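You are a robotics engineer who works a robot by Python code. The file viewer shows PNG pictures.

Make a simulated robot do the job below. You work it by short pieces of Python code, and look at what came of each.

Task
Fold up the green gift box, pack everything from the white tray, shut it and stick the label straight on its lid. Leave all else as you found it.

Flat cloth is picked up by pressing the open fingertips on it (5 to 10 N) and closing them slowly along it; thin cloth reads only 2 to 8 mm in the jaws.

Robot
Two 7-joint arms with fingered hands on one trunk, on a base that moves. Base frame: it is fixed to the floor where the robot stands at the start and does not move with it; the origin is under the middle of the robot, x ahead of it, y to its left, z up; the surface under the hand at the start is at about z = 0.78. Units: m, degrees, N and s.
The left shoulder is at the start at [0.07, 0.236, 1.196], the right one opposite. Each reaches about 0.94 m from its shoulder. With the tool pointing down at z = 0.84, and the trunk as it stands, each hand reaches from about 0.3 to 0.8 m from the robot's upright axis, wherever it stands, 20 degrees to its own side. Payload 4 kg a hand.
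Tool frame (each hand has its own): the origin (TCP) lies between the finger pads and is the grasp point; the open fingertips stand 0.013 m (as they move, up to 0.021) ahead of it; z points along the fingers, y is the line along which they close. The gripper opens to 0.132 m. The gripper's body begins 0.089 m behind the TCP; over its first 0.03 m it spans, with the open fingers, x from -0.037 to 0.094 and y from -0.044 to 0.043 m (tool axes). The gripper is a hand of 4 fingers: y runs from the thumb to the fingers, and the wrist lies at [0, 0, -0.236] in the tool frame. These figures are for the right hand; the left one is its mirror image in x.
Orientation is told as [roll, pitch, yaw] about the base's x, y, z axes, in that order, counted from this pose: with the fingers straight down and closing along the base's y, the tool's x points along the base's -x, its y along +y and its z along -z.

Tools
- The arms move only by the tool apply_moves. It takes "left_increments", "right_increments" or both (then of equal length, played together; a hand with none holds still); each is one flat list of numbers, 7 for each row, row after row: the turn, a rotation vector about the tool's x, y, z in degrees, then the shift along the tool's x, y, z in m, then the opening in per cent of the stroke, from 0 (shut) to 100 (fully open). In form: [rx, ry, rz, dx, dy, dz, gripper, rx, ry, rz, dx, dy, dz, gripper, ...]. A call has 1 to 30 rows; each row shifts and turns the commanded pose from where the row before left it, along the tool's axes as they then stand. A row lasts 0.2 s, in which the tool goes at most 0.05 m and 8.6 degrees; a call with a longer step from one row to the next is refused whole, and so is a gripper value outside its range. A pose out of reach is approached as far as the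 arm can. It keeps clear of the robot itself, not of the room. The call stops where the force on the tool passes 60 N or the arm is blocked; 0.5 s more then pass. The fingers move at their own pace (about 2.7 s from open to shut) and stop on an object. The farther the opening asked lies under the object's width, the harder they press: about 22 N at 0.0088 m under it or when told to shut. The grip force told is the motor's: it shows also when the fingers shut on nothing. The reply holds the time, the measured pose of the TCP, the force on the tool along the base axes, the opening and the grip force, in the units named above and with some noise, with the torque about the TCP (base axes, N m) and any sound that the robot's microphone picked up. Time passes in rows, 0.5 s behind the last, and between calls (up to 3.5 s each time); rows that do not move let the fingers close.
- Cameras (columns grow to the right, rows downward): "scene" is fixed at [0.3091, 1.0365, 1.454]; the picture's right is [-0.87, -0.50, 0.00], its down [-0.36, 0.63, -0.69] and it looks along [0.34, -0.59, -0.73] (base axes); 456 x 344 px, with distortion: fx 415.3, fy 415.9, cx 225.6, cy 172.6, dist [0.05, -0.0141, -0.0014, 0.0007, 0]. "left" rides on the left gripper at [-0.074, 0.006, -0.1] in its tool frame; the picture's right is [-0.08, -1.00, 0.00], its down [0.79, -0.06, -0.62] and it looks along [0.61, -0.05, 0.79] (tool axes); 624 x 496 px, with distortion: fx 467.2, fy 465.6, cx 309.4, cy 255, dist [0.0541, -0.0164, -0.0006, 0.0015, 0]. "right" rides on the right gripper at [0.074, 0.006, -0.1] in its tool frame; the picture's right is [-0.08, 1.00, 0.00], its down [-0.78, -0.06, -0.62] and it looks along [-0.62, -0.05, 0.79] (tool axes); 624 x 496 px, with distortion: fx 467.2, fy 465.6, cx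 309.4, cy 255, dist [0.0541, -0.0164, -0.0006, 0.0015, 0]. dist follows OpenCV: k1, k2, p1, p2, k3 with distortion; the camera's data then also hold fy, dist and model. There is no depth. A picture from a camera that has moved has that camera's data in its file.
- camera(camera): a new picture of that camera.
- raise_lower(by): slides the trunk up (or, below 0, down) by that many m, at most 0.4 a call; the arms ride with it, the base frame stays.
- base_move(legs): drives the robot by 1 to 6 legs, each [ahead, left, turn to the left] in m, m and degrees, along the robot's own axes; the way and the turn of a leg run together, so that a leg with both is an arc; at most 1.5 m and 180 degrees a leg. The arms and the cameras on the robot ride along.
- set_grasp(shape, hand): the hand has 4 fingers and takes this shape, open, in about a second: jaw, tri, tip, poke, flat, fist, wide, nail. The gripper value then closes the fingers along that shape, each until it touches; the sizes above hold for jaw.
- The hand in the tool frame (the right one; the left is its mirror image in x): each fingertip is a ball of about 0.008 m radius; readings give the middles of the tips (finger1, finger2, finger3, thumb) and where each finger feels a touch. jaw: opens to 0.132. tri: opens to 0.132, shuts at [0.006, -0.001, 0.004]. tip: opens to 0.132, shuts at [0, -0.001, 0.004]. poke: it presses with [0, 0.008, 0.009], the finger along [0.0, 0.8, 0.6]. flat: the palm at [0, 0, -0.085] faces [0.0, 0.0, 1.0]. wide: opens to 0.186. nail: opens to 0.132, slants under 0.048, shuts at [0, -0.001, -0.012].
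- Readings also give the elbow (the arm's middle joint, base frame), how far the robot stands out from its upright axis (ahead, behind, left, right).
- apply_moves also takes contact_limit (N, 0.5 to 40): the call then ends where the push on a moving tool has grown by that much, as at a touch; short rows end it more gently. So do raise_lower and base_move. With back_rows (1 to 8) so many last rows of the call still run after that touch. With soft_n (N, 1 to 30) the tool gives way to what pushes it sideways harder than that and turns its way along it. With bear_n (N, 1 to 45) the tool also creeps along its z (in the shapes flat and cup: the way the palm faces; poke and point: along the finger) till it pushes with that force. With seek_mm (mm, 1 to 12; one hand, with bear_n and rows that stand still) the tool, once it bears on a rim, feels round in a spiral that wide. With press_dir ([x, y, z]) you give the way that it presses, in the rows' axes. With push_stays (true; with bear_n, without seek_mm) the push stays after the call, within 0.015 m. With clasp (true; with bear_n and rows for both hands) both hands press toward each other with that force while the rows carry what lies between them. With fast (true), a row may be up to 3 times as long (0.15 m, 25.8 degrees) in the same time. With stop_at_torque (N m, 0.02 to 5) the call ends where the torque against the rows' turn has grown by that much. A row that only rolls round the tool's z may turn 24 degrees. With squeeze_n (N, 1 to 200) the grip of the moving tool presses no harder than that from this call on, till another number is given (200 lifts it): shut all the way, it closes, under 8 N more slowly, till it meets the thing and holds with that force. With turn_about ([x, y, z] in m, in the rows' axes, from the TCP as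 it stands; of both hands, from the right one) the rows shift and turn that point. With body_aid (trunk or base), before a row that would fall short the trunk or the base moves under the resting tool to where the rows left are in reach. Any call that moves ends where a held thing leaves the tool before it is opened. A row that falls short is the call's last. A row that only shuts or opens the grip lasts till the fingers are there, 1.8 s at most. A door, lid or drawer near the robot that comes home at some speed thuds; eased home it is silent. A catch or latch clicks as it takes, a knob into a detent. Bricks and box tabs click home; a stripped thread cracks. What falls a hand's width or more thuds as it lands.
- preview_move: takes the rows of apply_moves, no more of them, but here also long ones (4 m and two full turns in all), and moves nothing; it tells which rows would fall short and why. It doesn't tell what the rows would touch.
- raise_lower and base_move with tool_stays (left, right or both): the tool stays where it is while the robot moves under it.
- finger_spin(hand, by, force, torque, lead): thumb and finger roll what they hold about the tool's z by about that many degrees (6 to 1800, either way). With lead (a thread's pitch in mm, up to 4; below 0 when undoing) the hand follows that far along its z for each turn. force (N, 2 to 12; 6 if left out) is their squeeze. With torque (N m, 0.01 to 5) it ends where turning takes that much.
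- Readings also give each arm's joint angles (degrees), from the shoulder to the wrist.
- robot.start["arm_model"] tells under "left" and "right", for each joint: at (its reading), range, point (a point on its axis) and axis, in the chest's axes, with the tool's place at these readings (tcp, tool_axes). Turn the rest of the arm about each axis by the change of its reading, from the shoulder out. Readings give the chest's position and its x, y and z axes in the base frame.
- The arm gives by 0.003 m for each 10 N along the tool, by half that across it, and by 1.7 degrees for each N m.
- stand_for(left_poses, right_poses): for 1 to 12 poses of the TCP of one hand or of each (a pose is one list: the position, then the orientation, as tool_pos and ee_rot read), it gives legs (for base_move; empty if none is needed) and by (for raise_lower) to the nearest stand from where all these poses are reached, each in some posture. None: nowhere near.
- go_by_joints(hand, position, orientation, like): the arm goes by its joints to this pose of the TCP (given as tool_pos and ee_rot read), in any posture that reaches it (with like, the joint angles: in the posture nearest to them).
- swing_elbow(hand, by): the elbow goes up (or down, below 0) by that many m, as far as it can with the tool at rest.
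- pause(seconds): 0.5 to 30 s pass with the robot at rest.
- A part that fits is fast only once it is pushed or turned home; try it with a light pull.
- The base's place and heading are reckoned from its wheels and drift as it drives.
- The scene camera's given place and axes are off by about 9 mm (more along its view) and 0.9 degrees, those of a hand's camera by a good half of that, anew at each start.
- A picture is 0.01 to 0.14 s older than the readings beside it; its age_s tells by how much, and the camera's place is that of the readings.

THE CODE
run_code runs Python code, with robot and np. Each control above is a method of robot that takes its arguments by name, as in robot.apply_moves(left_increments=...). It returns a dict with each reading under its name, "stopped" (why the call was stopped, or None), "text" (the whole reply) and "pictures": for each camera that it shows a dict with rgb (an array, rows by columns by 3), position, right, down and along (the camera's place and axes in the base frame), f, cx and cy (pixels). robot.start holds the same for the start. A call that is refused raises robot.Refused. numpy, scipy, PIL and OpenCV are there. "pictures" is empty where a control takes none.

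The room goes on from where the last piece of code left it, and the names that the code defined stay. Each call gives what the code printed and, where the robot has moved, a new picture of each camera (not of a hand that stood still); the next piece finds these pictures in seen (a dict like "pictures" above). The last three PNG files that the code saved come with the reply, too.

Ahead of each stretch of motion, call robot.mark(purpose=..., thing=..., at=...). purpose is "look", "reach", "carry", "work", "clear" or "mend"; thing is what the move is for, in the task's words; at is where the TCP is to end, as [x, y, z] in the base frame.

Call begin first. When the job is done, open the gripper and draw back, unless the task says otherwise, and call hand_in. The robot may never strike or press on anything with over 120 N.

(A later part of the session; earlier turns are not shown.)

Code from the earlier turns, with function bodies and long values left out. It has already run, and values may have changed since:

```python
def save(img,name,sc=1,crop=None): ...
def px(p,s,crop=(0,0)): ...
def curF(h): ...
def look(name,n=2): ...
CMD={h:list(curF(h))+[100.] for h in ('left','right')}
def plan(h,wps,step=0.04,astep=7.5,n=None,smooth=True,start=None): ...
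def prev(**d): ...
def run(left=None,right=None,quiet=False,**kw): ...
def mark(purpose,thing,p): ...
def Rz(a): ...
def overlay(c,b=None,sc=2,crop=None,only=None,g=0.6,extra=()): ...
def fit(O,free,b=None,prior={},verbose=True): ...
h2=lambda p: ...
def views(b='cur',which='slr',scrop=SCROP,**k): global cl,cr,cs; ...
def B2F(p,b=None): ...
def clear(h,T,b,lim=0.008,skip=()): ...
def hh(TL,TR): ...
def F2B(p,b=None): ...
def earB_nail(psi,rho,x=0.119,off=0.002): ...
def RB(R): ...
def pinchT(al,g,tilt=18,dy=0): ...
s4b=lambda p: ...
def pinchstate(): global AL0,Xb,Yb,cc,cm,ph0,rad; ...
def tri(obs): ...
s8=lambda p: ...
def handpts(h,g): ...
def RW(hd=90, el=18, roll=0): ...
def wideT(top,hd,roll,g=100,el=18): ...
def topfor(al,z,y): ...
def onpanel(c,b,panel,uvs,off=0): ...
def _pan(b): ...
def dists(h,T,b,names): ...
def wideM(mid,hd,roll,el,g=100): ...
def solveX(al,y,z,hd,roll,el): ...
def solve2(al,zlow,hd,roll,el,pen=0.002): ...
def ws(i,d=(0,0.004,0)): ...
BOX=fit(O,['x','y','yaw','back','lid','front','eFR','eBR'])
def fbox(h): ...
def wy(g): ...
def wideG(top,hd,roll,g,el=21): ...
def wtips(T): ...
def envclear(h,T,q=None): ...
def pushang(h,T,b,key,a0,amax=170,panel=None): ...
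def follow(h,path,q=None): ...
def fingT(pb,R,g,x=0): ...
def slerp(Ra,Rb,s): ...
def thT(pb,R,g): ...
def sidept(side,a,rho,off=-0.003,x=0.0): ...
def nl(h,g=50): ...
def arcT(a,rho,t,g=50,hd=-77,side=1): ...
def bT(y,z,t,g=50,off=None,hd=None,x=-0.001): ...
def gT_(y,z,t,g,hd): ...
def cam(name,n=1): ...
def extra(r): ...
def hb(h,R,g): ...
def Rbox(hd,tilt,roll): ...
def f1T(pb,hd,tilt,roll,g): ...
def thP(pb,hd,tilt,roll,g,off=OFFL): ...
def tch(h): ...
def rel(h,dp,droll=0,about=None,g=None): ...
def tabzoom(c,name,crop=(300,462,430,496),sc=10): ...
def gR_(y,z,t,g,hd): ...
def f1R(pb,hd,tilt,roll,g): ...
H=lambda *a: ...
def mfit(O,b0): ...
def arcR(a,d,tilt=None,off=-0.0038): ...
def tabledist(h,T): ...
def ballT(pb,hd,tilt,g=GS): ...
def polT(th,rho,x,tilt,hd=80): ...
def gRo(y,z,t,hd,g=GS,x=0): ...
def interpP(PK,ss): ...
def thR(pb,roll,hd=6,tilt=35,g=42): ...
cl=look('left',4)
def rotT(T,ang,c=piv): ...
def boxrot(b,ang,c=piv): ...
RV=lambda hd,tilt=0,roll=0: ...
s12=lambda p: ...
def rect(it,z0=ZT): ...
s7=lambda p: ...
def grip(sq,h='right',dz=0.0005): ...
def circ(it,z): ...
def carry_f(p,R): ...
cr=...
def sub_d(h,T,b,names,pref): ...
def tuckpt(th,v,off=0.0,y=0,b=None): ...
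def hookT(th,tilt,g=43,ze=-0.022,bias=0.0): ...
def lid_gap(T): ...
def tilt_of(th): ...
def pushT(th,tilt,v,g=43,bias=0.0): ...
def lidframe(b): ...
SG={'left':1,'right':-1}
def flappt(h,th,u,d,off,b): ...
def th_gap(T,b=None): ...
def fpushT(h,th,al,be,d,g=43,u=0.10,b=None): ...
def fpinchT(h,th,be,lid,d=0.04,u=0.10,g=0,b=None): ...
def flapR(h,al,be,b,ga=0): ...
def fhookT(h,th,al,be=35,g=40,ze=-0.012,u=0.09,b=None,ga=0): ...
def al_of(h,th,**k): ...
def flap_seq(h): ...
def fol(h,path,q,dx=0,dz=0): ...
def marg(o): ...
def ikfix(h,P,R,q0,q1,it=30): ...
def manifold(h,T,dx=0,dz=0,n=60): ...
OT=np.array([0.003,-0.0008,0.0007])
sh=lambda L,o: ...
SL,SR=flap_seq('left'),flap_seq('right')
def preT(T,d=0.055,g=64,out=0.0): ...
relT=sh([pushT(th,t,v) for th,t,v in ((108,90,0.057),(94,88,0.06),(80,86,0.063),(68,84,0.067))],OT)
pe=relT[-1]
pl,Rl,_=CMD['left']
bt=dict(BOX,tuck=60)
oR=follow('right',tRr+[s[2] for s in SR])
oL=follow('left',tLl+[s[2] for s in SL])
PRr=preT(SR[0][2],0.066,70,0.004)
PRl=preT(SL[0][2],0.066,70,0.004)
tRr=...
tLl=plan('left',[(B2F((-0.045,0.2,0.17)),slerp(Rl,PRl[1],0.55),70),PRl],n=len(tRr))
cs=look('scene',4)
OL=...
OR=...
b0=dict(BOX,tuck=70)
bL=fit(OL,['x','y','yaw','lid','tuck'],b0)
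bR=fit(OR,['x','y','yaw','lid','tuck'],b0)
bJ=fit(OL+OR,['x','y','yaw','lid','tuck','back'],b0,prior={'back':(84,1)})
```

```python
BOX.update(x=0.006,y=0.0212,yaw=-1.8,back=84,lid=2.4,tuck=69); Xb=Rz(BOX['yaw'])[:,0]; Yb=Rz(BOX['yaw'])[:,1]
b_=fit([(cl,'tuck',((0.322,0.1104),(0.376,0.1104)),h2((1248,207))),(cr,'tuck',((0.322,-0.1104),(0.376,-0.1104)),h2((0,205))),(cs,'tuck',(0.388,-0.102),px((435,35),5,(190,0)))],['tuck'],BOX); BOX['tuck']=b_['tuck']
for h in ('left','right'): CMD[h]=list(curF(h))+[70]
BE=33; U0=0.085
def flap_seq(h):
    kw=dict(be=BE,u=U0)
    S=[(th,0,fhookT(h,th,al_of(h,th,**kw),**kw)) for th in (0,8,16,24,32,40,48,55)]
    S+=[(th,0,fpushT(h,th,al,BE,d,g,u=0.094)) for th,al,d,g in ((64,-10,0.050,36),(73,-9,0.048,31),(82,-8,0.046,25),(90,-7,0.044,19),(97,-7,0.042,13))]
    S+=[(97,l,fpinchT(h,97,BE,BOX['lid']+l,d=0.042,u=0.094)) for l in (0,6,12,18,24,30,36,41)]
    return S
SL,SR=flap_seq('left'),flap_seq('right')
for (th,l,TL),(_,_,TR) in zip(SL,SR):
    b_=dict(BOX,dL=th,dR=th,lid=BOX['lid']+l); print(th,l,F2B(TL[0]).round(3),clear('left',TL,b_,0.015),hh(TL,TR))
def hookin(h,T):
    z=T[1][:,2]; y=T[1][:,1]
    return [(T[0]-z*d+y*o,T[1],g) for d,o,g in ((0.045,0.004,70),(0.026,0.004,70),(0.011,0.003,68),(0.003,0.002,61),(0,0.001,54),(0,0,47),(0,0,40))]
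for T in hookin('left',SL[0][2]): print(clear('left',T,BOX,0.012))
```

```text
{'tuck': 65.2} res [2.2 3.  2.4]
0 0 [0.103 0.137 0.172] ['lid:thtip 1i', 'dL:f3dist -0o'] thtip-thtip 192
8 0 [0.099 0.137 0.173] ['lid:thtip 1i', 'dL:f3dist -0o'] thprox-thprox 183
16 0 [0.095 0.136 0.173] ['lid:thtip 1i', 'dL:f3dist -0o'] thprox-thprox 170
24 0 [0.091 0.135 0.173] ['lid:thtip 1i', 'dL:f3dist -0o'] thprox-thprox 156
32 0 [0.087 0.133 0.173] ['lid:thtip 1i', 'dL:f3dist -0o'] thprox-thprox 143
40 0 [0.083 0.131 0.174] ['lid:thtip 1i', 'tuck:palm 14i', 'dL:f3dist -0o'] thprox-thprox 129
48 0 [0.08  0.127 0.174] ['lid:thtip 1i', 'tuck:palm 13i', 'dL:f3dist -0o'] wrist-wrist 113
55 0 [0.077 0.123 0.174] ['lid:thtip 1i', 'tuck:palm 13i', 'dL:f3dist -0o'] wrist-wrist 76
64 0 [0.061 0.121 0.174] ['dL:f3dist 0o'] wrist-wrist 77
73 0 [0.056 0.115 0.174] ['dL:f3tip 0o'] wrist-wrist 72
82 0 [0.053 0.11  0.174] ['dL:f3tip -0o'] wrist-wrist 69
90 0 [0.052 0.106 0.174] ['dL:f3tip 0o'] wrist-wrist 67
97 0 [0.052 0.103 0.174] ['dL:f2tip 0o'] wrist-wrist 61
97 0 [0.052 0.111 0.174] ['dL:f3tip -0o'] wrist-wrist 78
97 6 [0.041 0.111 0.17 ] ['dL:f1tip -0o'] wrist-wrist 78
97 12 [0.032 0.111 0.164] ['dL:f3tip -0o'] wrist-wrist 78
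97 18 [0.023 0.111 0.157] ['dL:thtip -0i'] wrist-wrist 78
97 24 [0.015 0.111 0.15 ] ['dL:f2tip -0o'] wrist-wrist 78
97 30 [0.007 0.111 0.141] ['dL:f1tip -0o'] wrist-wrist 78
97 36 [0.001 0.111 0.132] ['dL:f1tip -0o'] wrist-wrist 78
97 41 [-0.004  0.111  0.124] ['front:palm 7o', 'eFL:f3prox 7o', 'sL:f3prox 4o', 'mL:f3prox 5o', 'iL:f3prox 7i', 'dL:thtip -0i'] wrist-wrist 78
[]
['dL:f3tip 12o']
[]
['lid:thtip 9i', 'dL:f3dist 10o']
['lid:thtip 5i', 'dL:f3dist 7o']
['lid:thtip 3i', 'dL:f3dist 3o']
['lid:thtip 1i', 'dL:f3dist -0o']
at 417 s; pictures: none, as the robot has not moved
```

```python
mark('reach','dust flaps of the lid',SR[0][2][0])
r=run(left=hookin('left',SL[0][2]),right=hookin('right',SR[0][2])); print(fbox('left'),fbox('right'),tch('left'),tch('right'))
views(BOX,'lr')
```

```text
left p [0.1113 0.1554 0.1739] err [-0.0017  0.001   0.0016] 0.3deg F [0.4 0.9 1.1] w 0.0527 gf 0.1 q [103, 37, -123, 79, -14, 2, -161]
right p [ 0.1047 -0.1187  0.1733] err [ 0.0003 -0.0002  0.001 ] 0.2deg F [0.  0.  0.2] w 0.0531 gf 0.0 q [108, 30, -132, 82, -11, -4, -150]
t 420.8 stopped None ["left joints allow a turn about the tool's z of: [20.0, -360.0]", "right joints allow a turn about the tool's z of: [360.0, -30.0]"]
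[0.3 1.  1.1] [0.  0.  0.2] None None
at 421 s; pictures: scene, right, left, l.png, r.png
```

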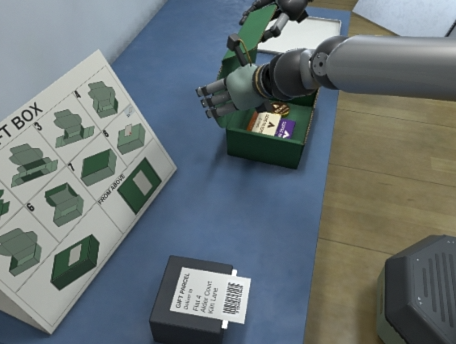

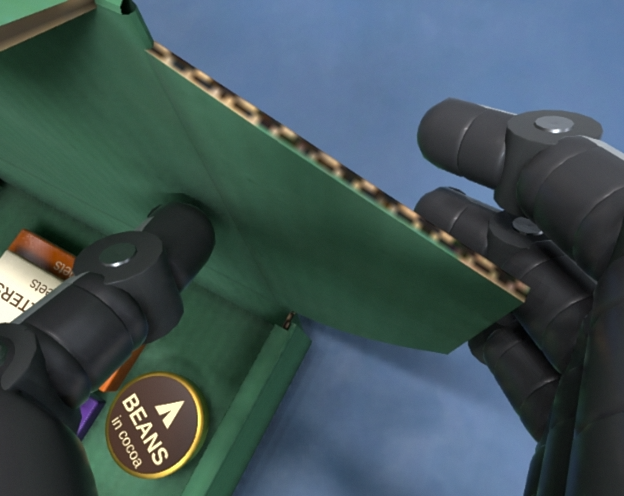

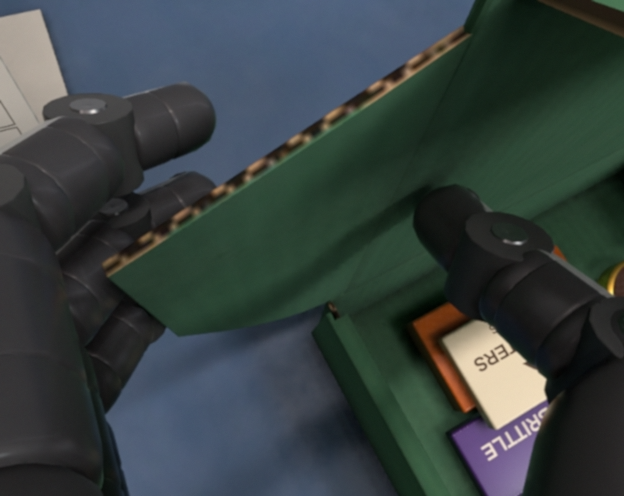

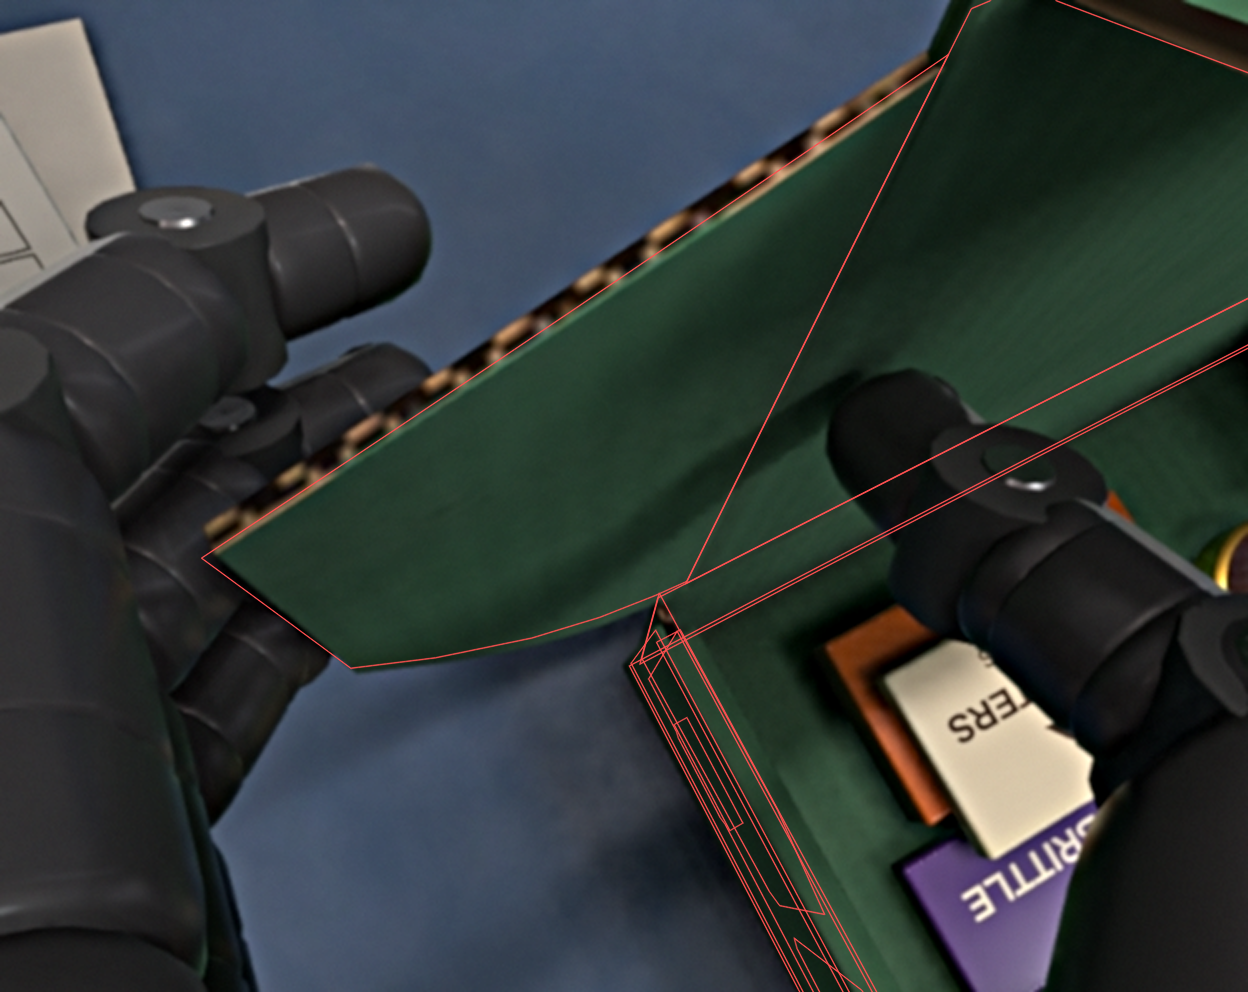

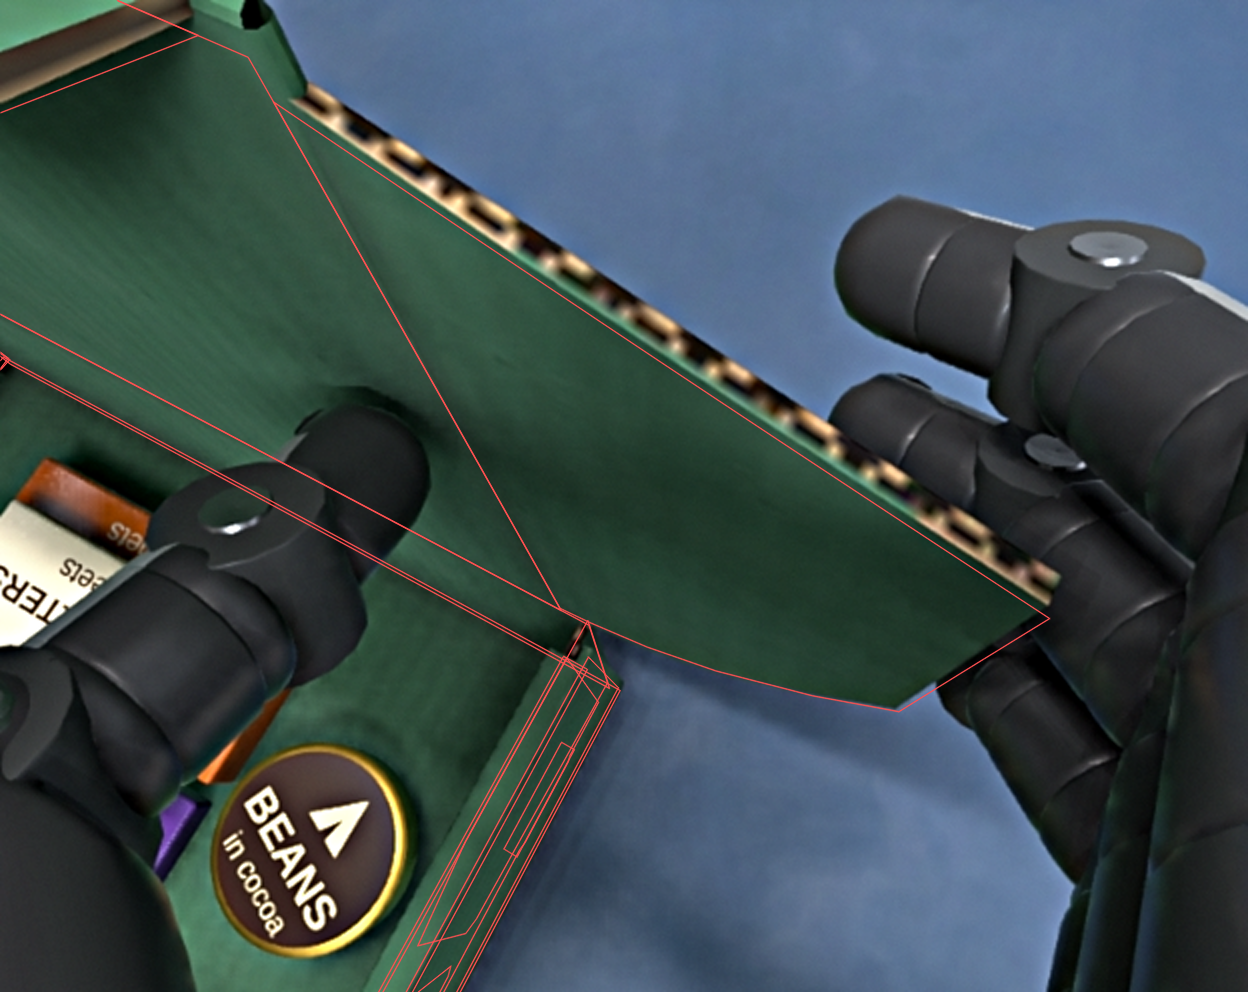

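```python
OFL=np.array([0.0012,-0.001,-0.001]); OFRr=np.array([0.0005,0.0,-0.0005])
def bias(h,T,bi): return (T[0]+(OFL if h=='left' else OFRr)-SG[h]*Yb*bi,T[1],T[2])
kw=dict(be=BE,u=U0)
hk=lambda h,th,bi: bias(h,fhookT(h,th,al_of(h,th,**kw),**kw),bi)
st1=((1,0.002),(5,0.003),(11,0.0035),(18,0.0035),(25,0.0035),(32,0.0035))
mark('work','dust flaps of the lid',SR[12][2][0])
r=run(left=[hk('left',*s) for s in st1],right=[hk('right',*s) for s in st1]); print(fbox('left'),fbox('right'),tch('left'),tch('right'))
views(dict(BOX,dL=30,dR=30),'lr')
```

```text
left p [0.0961 0.1491 0.1739] err [-0.0019  0.0018  0.0016] 0.5deg F [1.1 2.2 0.9] w 0.0522 gf 0.0 q [104, 32, -118, 88, -33, -28, -136]
right p [ 0.0883 -0.1132  0.1732] err [-0.0009 -0.0018  0.0004] 0.3deg F [ 0.7 -2.1 -0.7] w 0.0526 gf 0.0 q [107, 23, -121, 87, -38, -30, -124]
t 422.5 stopped None ['left_touch: [-, -, [0.0246, 0.0411, -0.015], [-0.0061, -0.0398, 0.0138]]', 'right_touch: [-, -, [-0.025, 0.0414, -0.0119], [0.0058, -0.0415, 0.0135]]', "left joints allow a turn about the tool's z of: [50.0, -360.0]", "right joints allow a turn about the tool's z of: [360.0, -60.0]"]
[1.  2.2 0.9] [ 0.7 -2.1 -0.7] [None, None, [0.0632, 0.1739, 0.1626], [0.0972, 0.0897, 0.171]] [None, None, [0.0658, -0.175, 0.16], [0.0971, -0.0891, 0.17]]
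at 423 s; pictures: scene, right, left, l.png, r.png
```

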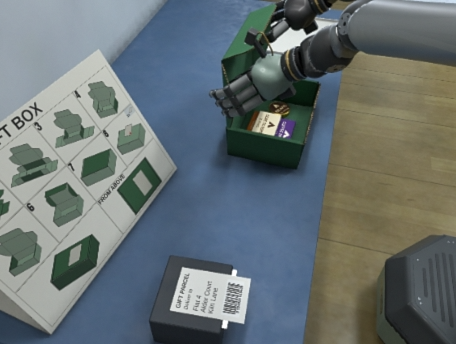

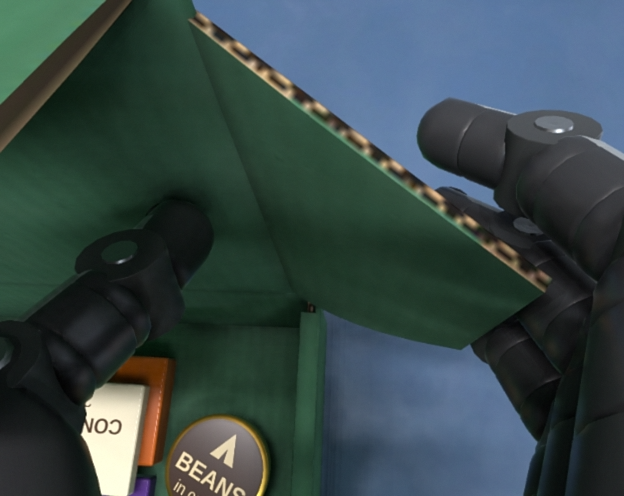

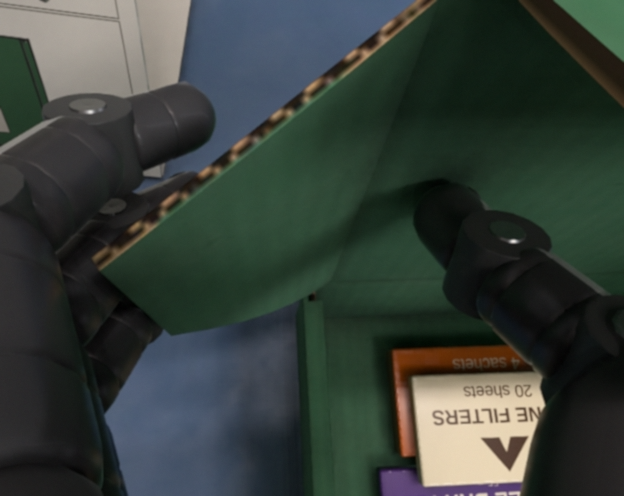

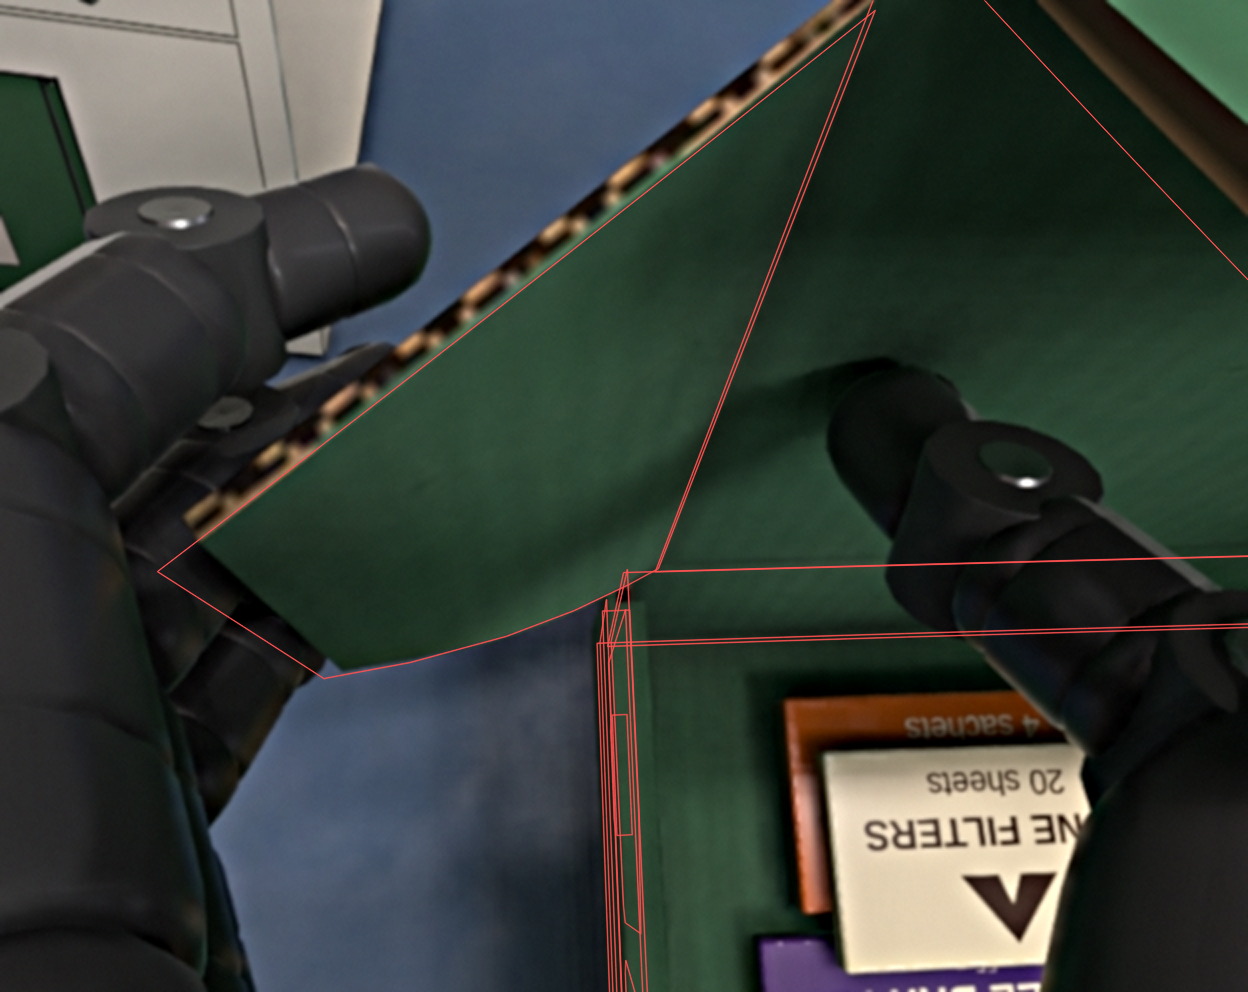

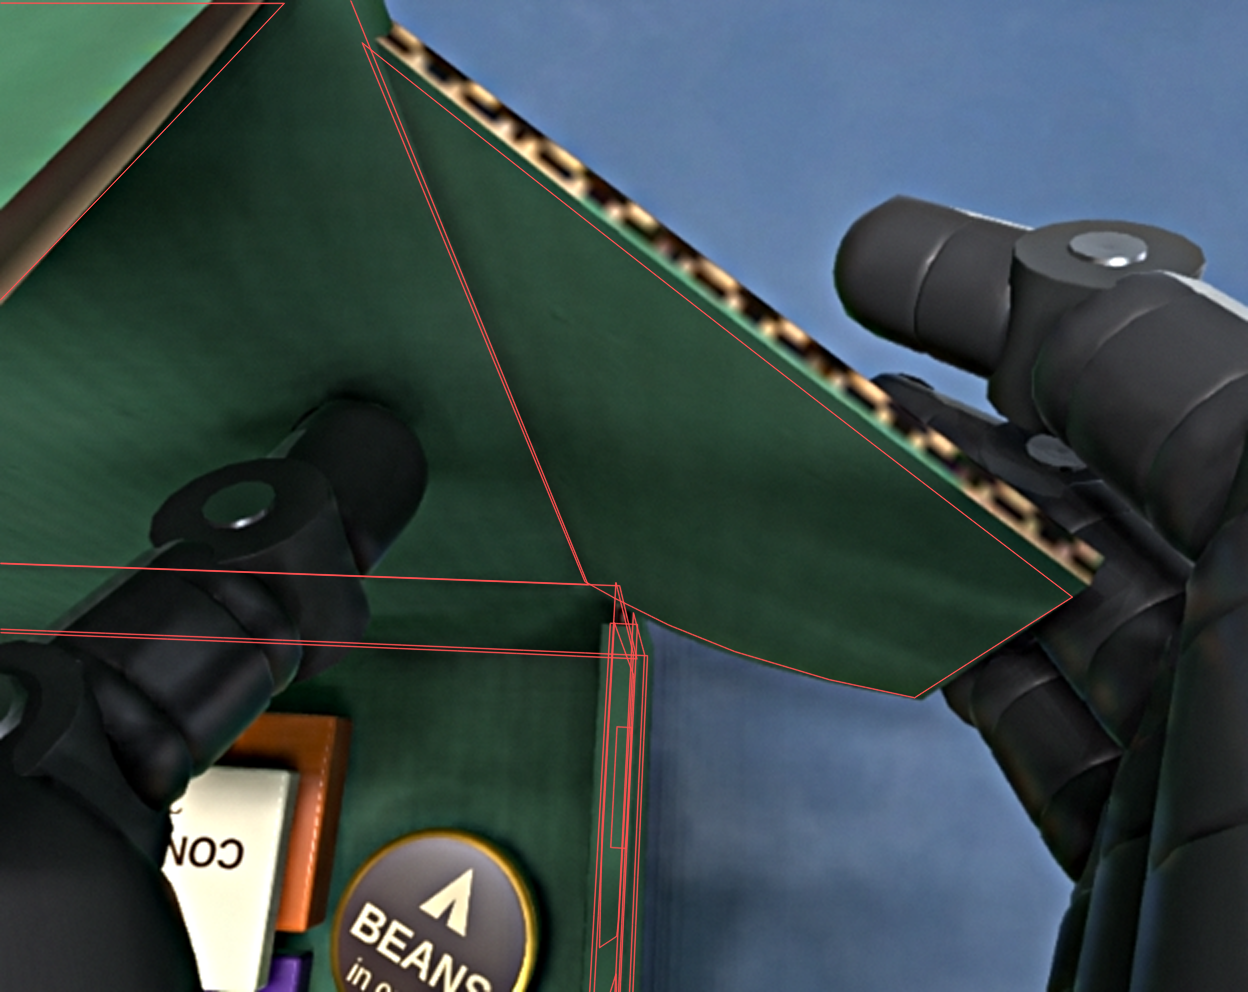

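```python
st2=((40,0.0035),(48,0.0035),(55,0.003))
st3=((63,-10,0.042,37,0.0025),(72,-9,0.043,32,0.002),(81,-8,0.042,26,0.002),(89,-7,0.041,20,0.0015),(96,-6,0.040,14,0.0015))
pz=lambda h,th,al,d,g,bi: bias(h,fpushT(h,th,al,BE,d,g,u=0.094),bi)
LL=[hk('left',*s) for s in st2]+[pz('left',*s) for s in st3]; RR=[hk('right',*s) for s in st2]+[pz('right',*s) for s in st3]
print([F2B(T[0]).round(3).tolist() for T in LL]); prev(left=LL,right=RR)
r=run(left=LL,right=RR); print(fbox('left'),fbox('right'),tch('left'),tch('right'))
views(dict(BOX,dL=95,dR=95),'lr'); cs=look('scene',2); save(overlay(cs,dict(BOX,dL=95,dR=95),5,(190,0,370,180)),'s.png')
```

```text
[[0.084, 0.126, 0.173], [0.081, 0.123, 0.173], [0.078, 0.119, 0.173], [0.07, 0.114, 0.172], [0.063, 0.111, 0.173], [0.058, 0.107, 0.173], [0.056, 0.103, 0.173], [0.055, 0.101, 0.173]]
8 rows: every row is in reach
left fingertips at the last pose, as now bent (base frame): [[0.647, 0.41, 0.973], [0.634, 0.406, 0.954], [0.621, 0.402, 0.936], [0.656, 0.339, 0.955]]
right fingertips at the last pose, as now bent (base frame): [[0.71, 0.143, 0.973], [0.696, 0.141, 0.954], [0.683, 0.138, 0.936], [0.687, 0.211, 0.954]]
left p [0.0639 0.1216 0.1739] err [-0.0005  0.0016  0.0006] 0.3deg F [ 1.1  2.9 -1.4] w 0.025 gf 21.6 q [103, 24, -113, 91, -52, -39, -115]
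right p [ 0.058  -0.0822  0.1727] err [ 0.0006 -0.0002 -0.0011] 0.3deg F [ 0.4 -3.1 -0.2] w 0.0247 gf 21.6 q [104, 14, -115, 86, -59, -37, -103]
t 424.7 stopped None ['left_touch: [[-0.0236, 0.0103, 0.0032], [-0.0001, 0.01, 0.0032], [0.0229, 0.0106, 0.0031], -]', 'right_touch: [[0.0227, 0.0103, 0.0028], [0.0001, 0.01, 0.0021], [-0.0228, 0.0097, 0.0028], -]', "left joints allow a turn about the tool's z of: [80.0, -360.0]", "right joints allow a turn about the tool's z of: [360.0, -90.0]"]
[ 1.   2.9 -1.4] [ 0.5 -3.1 -0.2] [[0.0701, 0.114, 0.1911], [0.0563, 0.1124, 0.1722], [0.0426, 0.1117, 0.1537], None] [[0.0698, -0.1134, 0.1894], [0.0558, -0.1118, 0.1716], [0.0428, -0.1103, 0.1528], None]
at 425 s; pictures: scene, right, left, l.png, r.png, s.png
```

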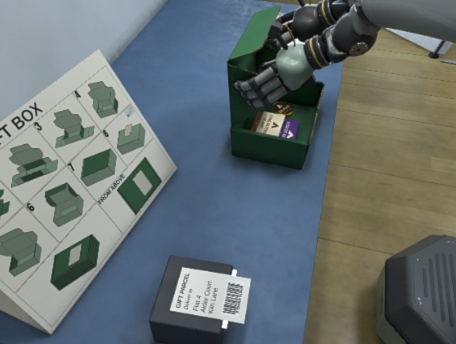

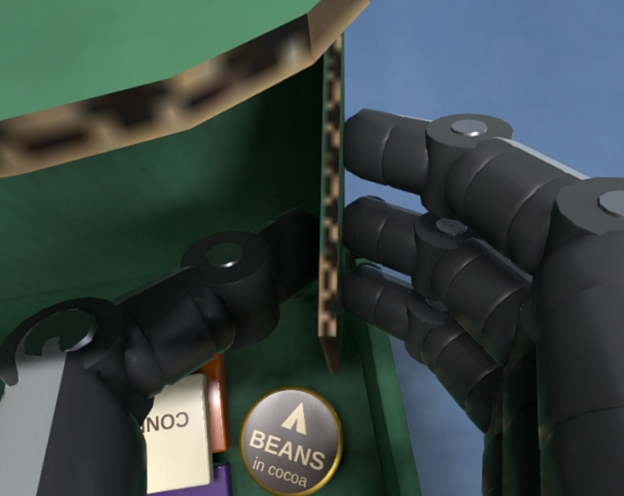

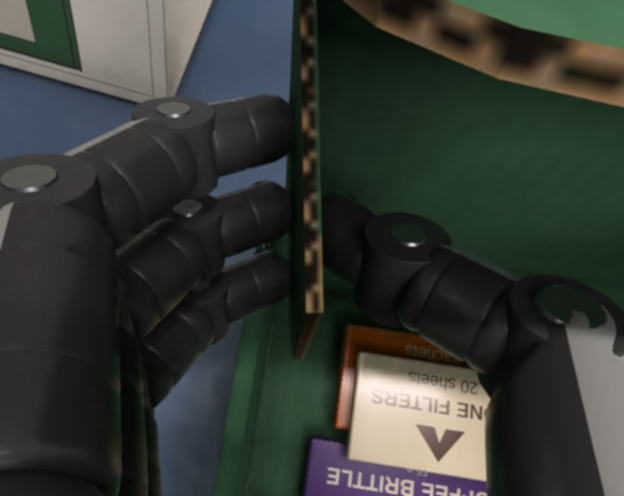

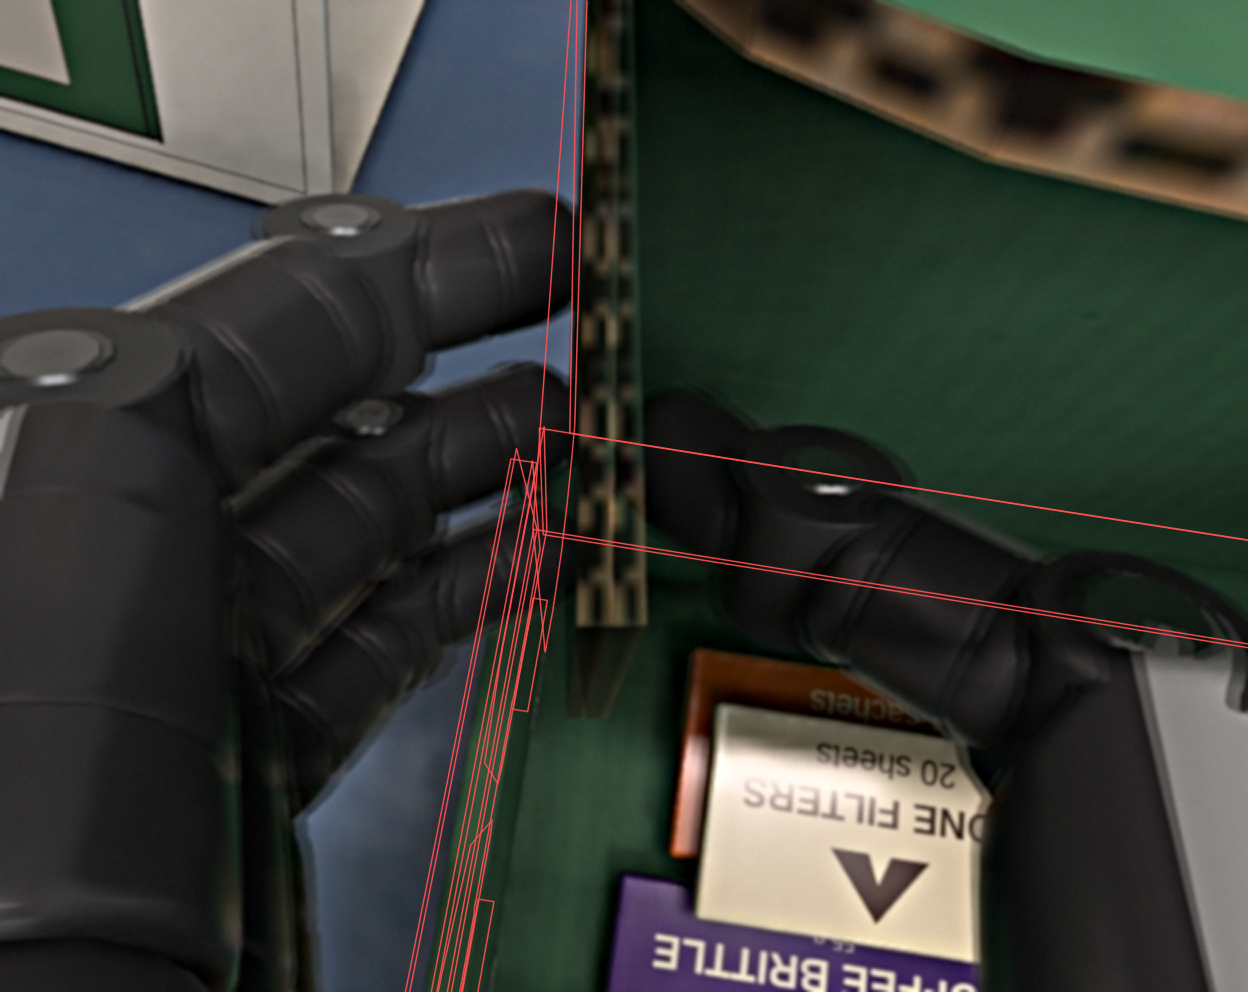

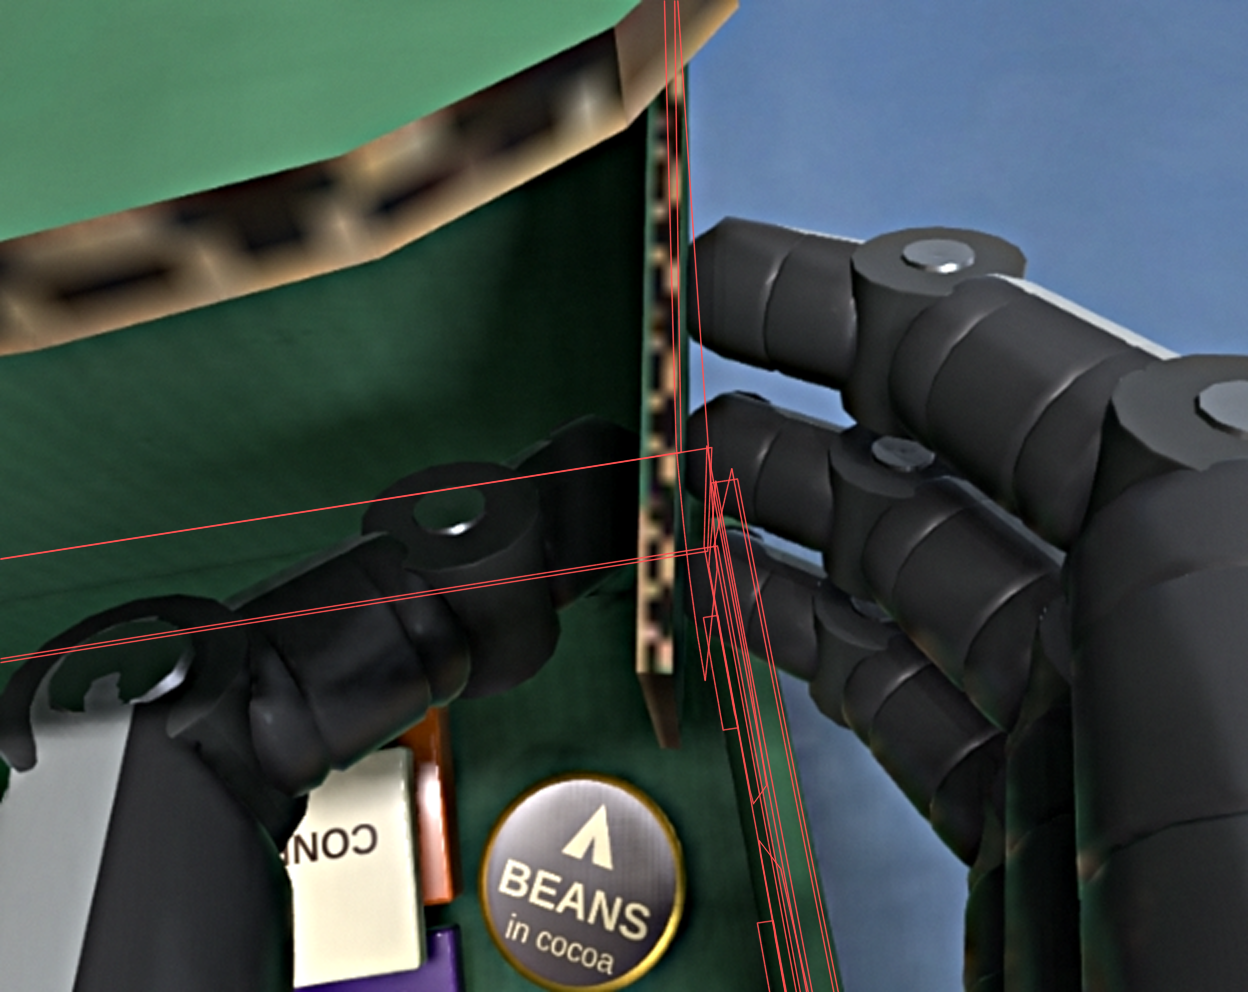

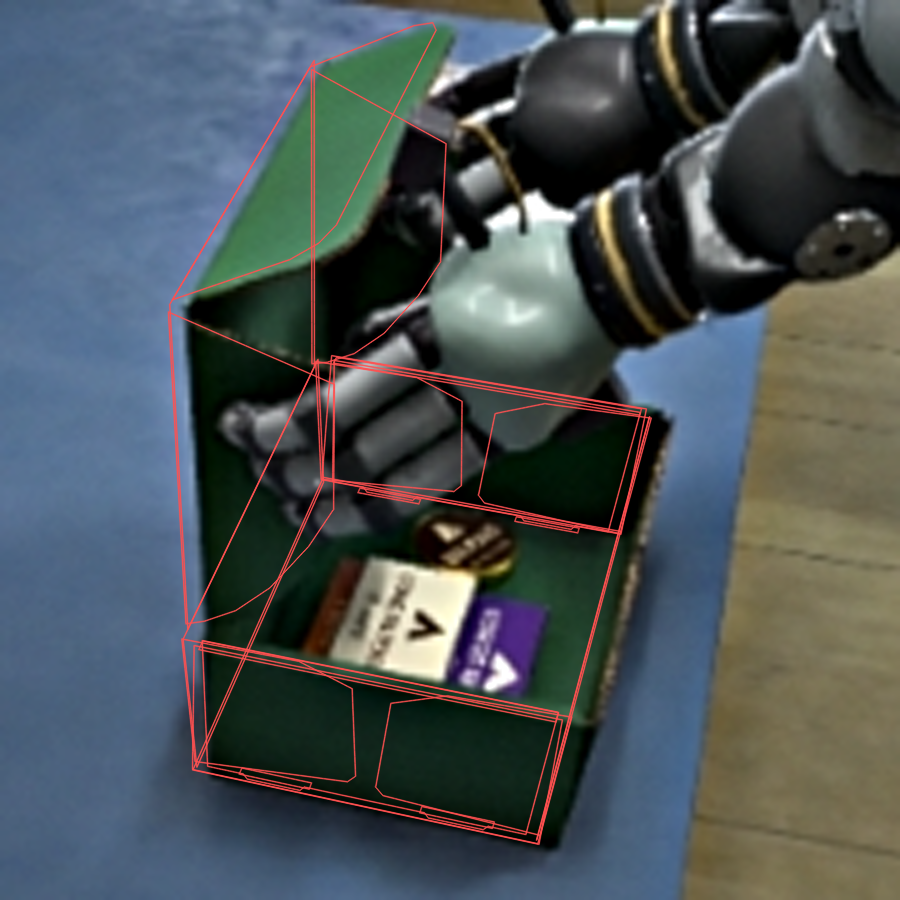

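```python
cl=look('left',1); cr=look('right',1); cs=look('scene',4)
s5=lambda p:px(p,5,(190,0))
b_=dict(BOX,x=BOX['x']-0.0105,dL=99,dR=99)
save(overlay(cl,b_,2),'l.png'); save(overlay(cr,b_,2),'r.png'); save(overlay(cs,b_,5,(190,0,370,180)),'s.png')
rr=robot.camera(camera='left'); print([k for k in rr.keys()][:40])
```

```text
['stopped', 'text', 'taken', 'pictures']
at 425 s; pictures: l.png, r.png, s.png
```

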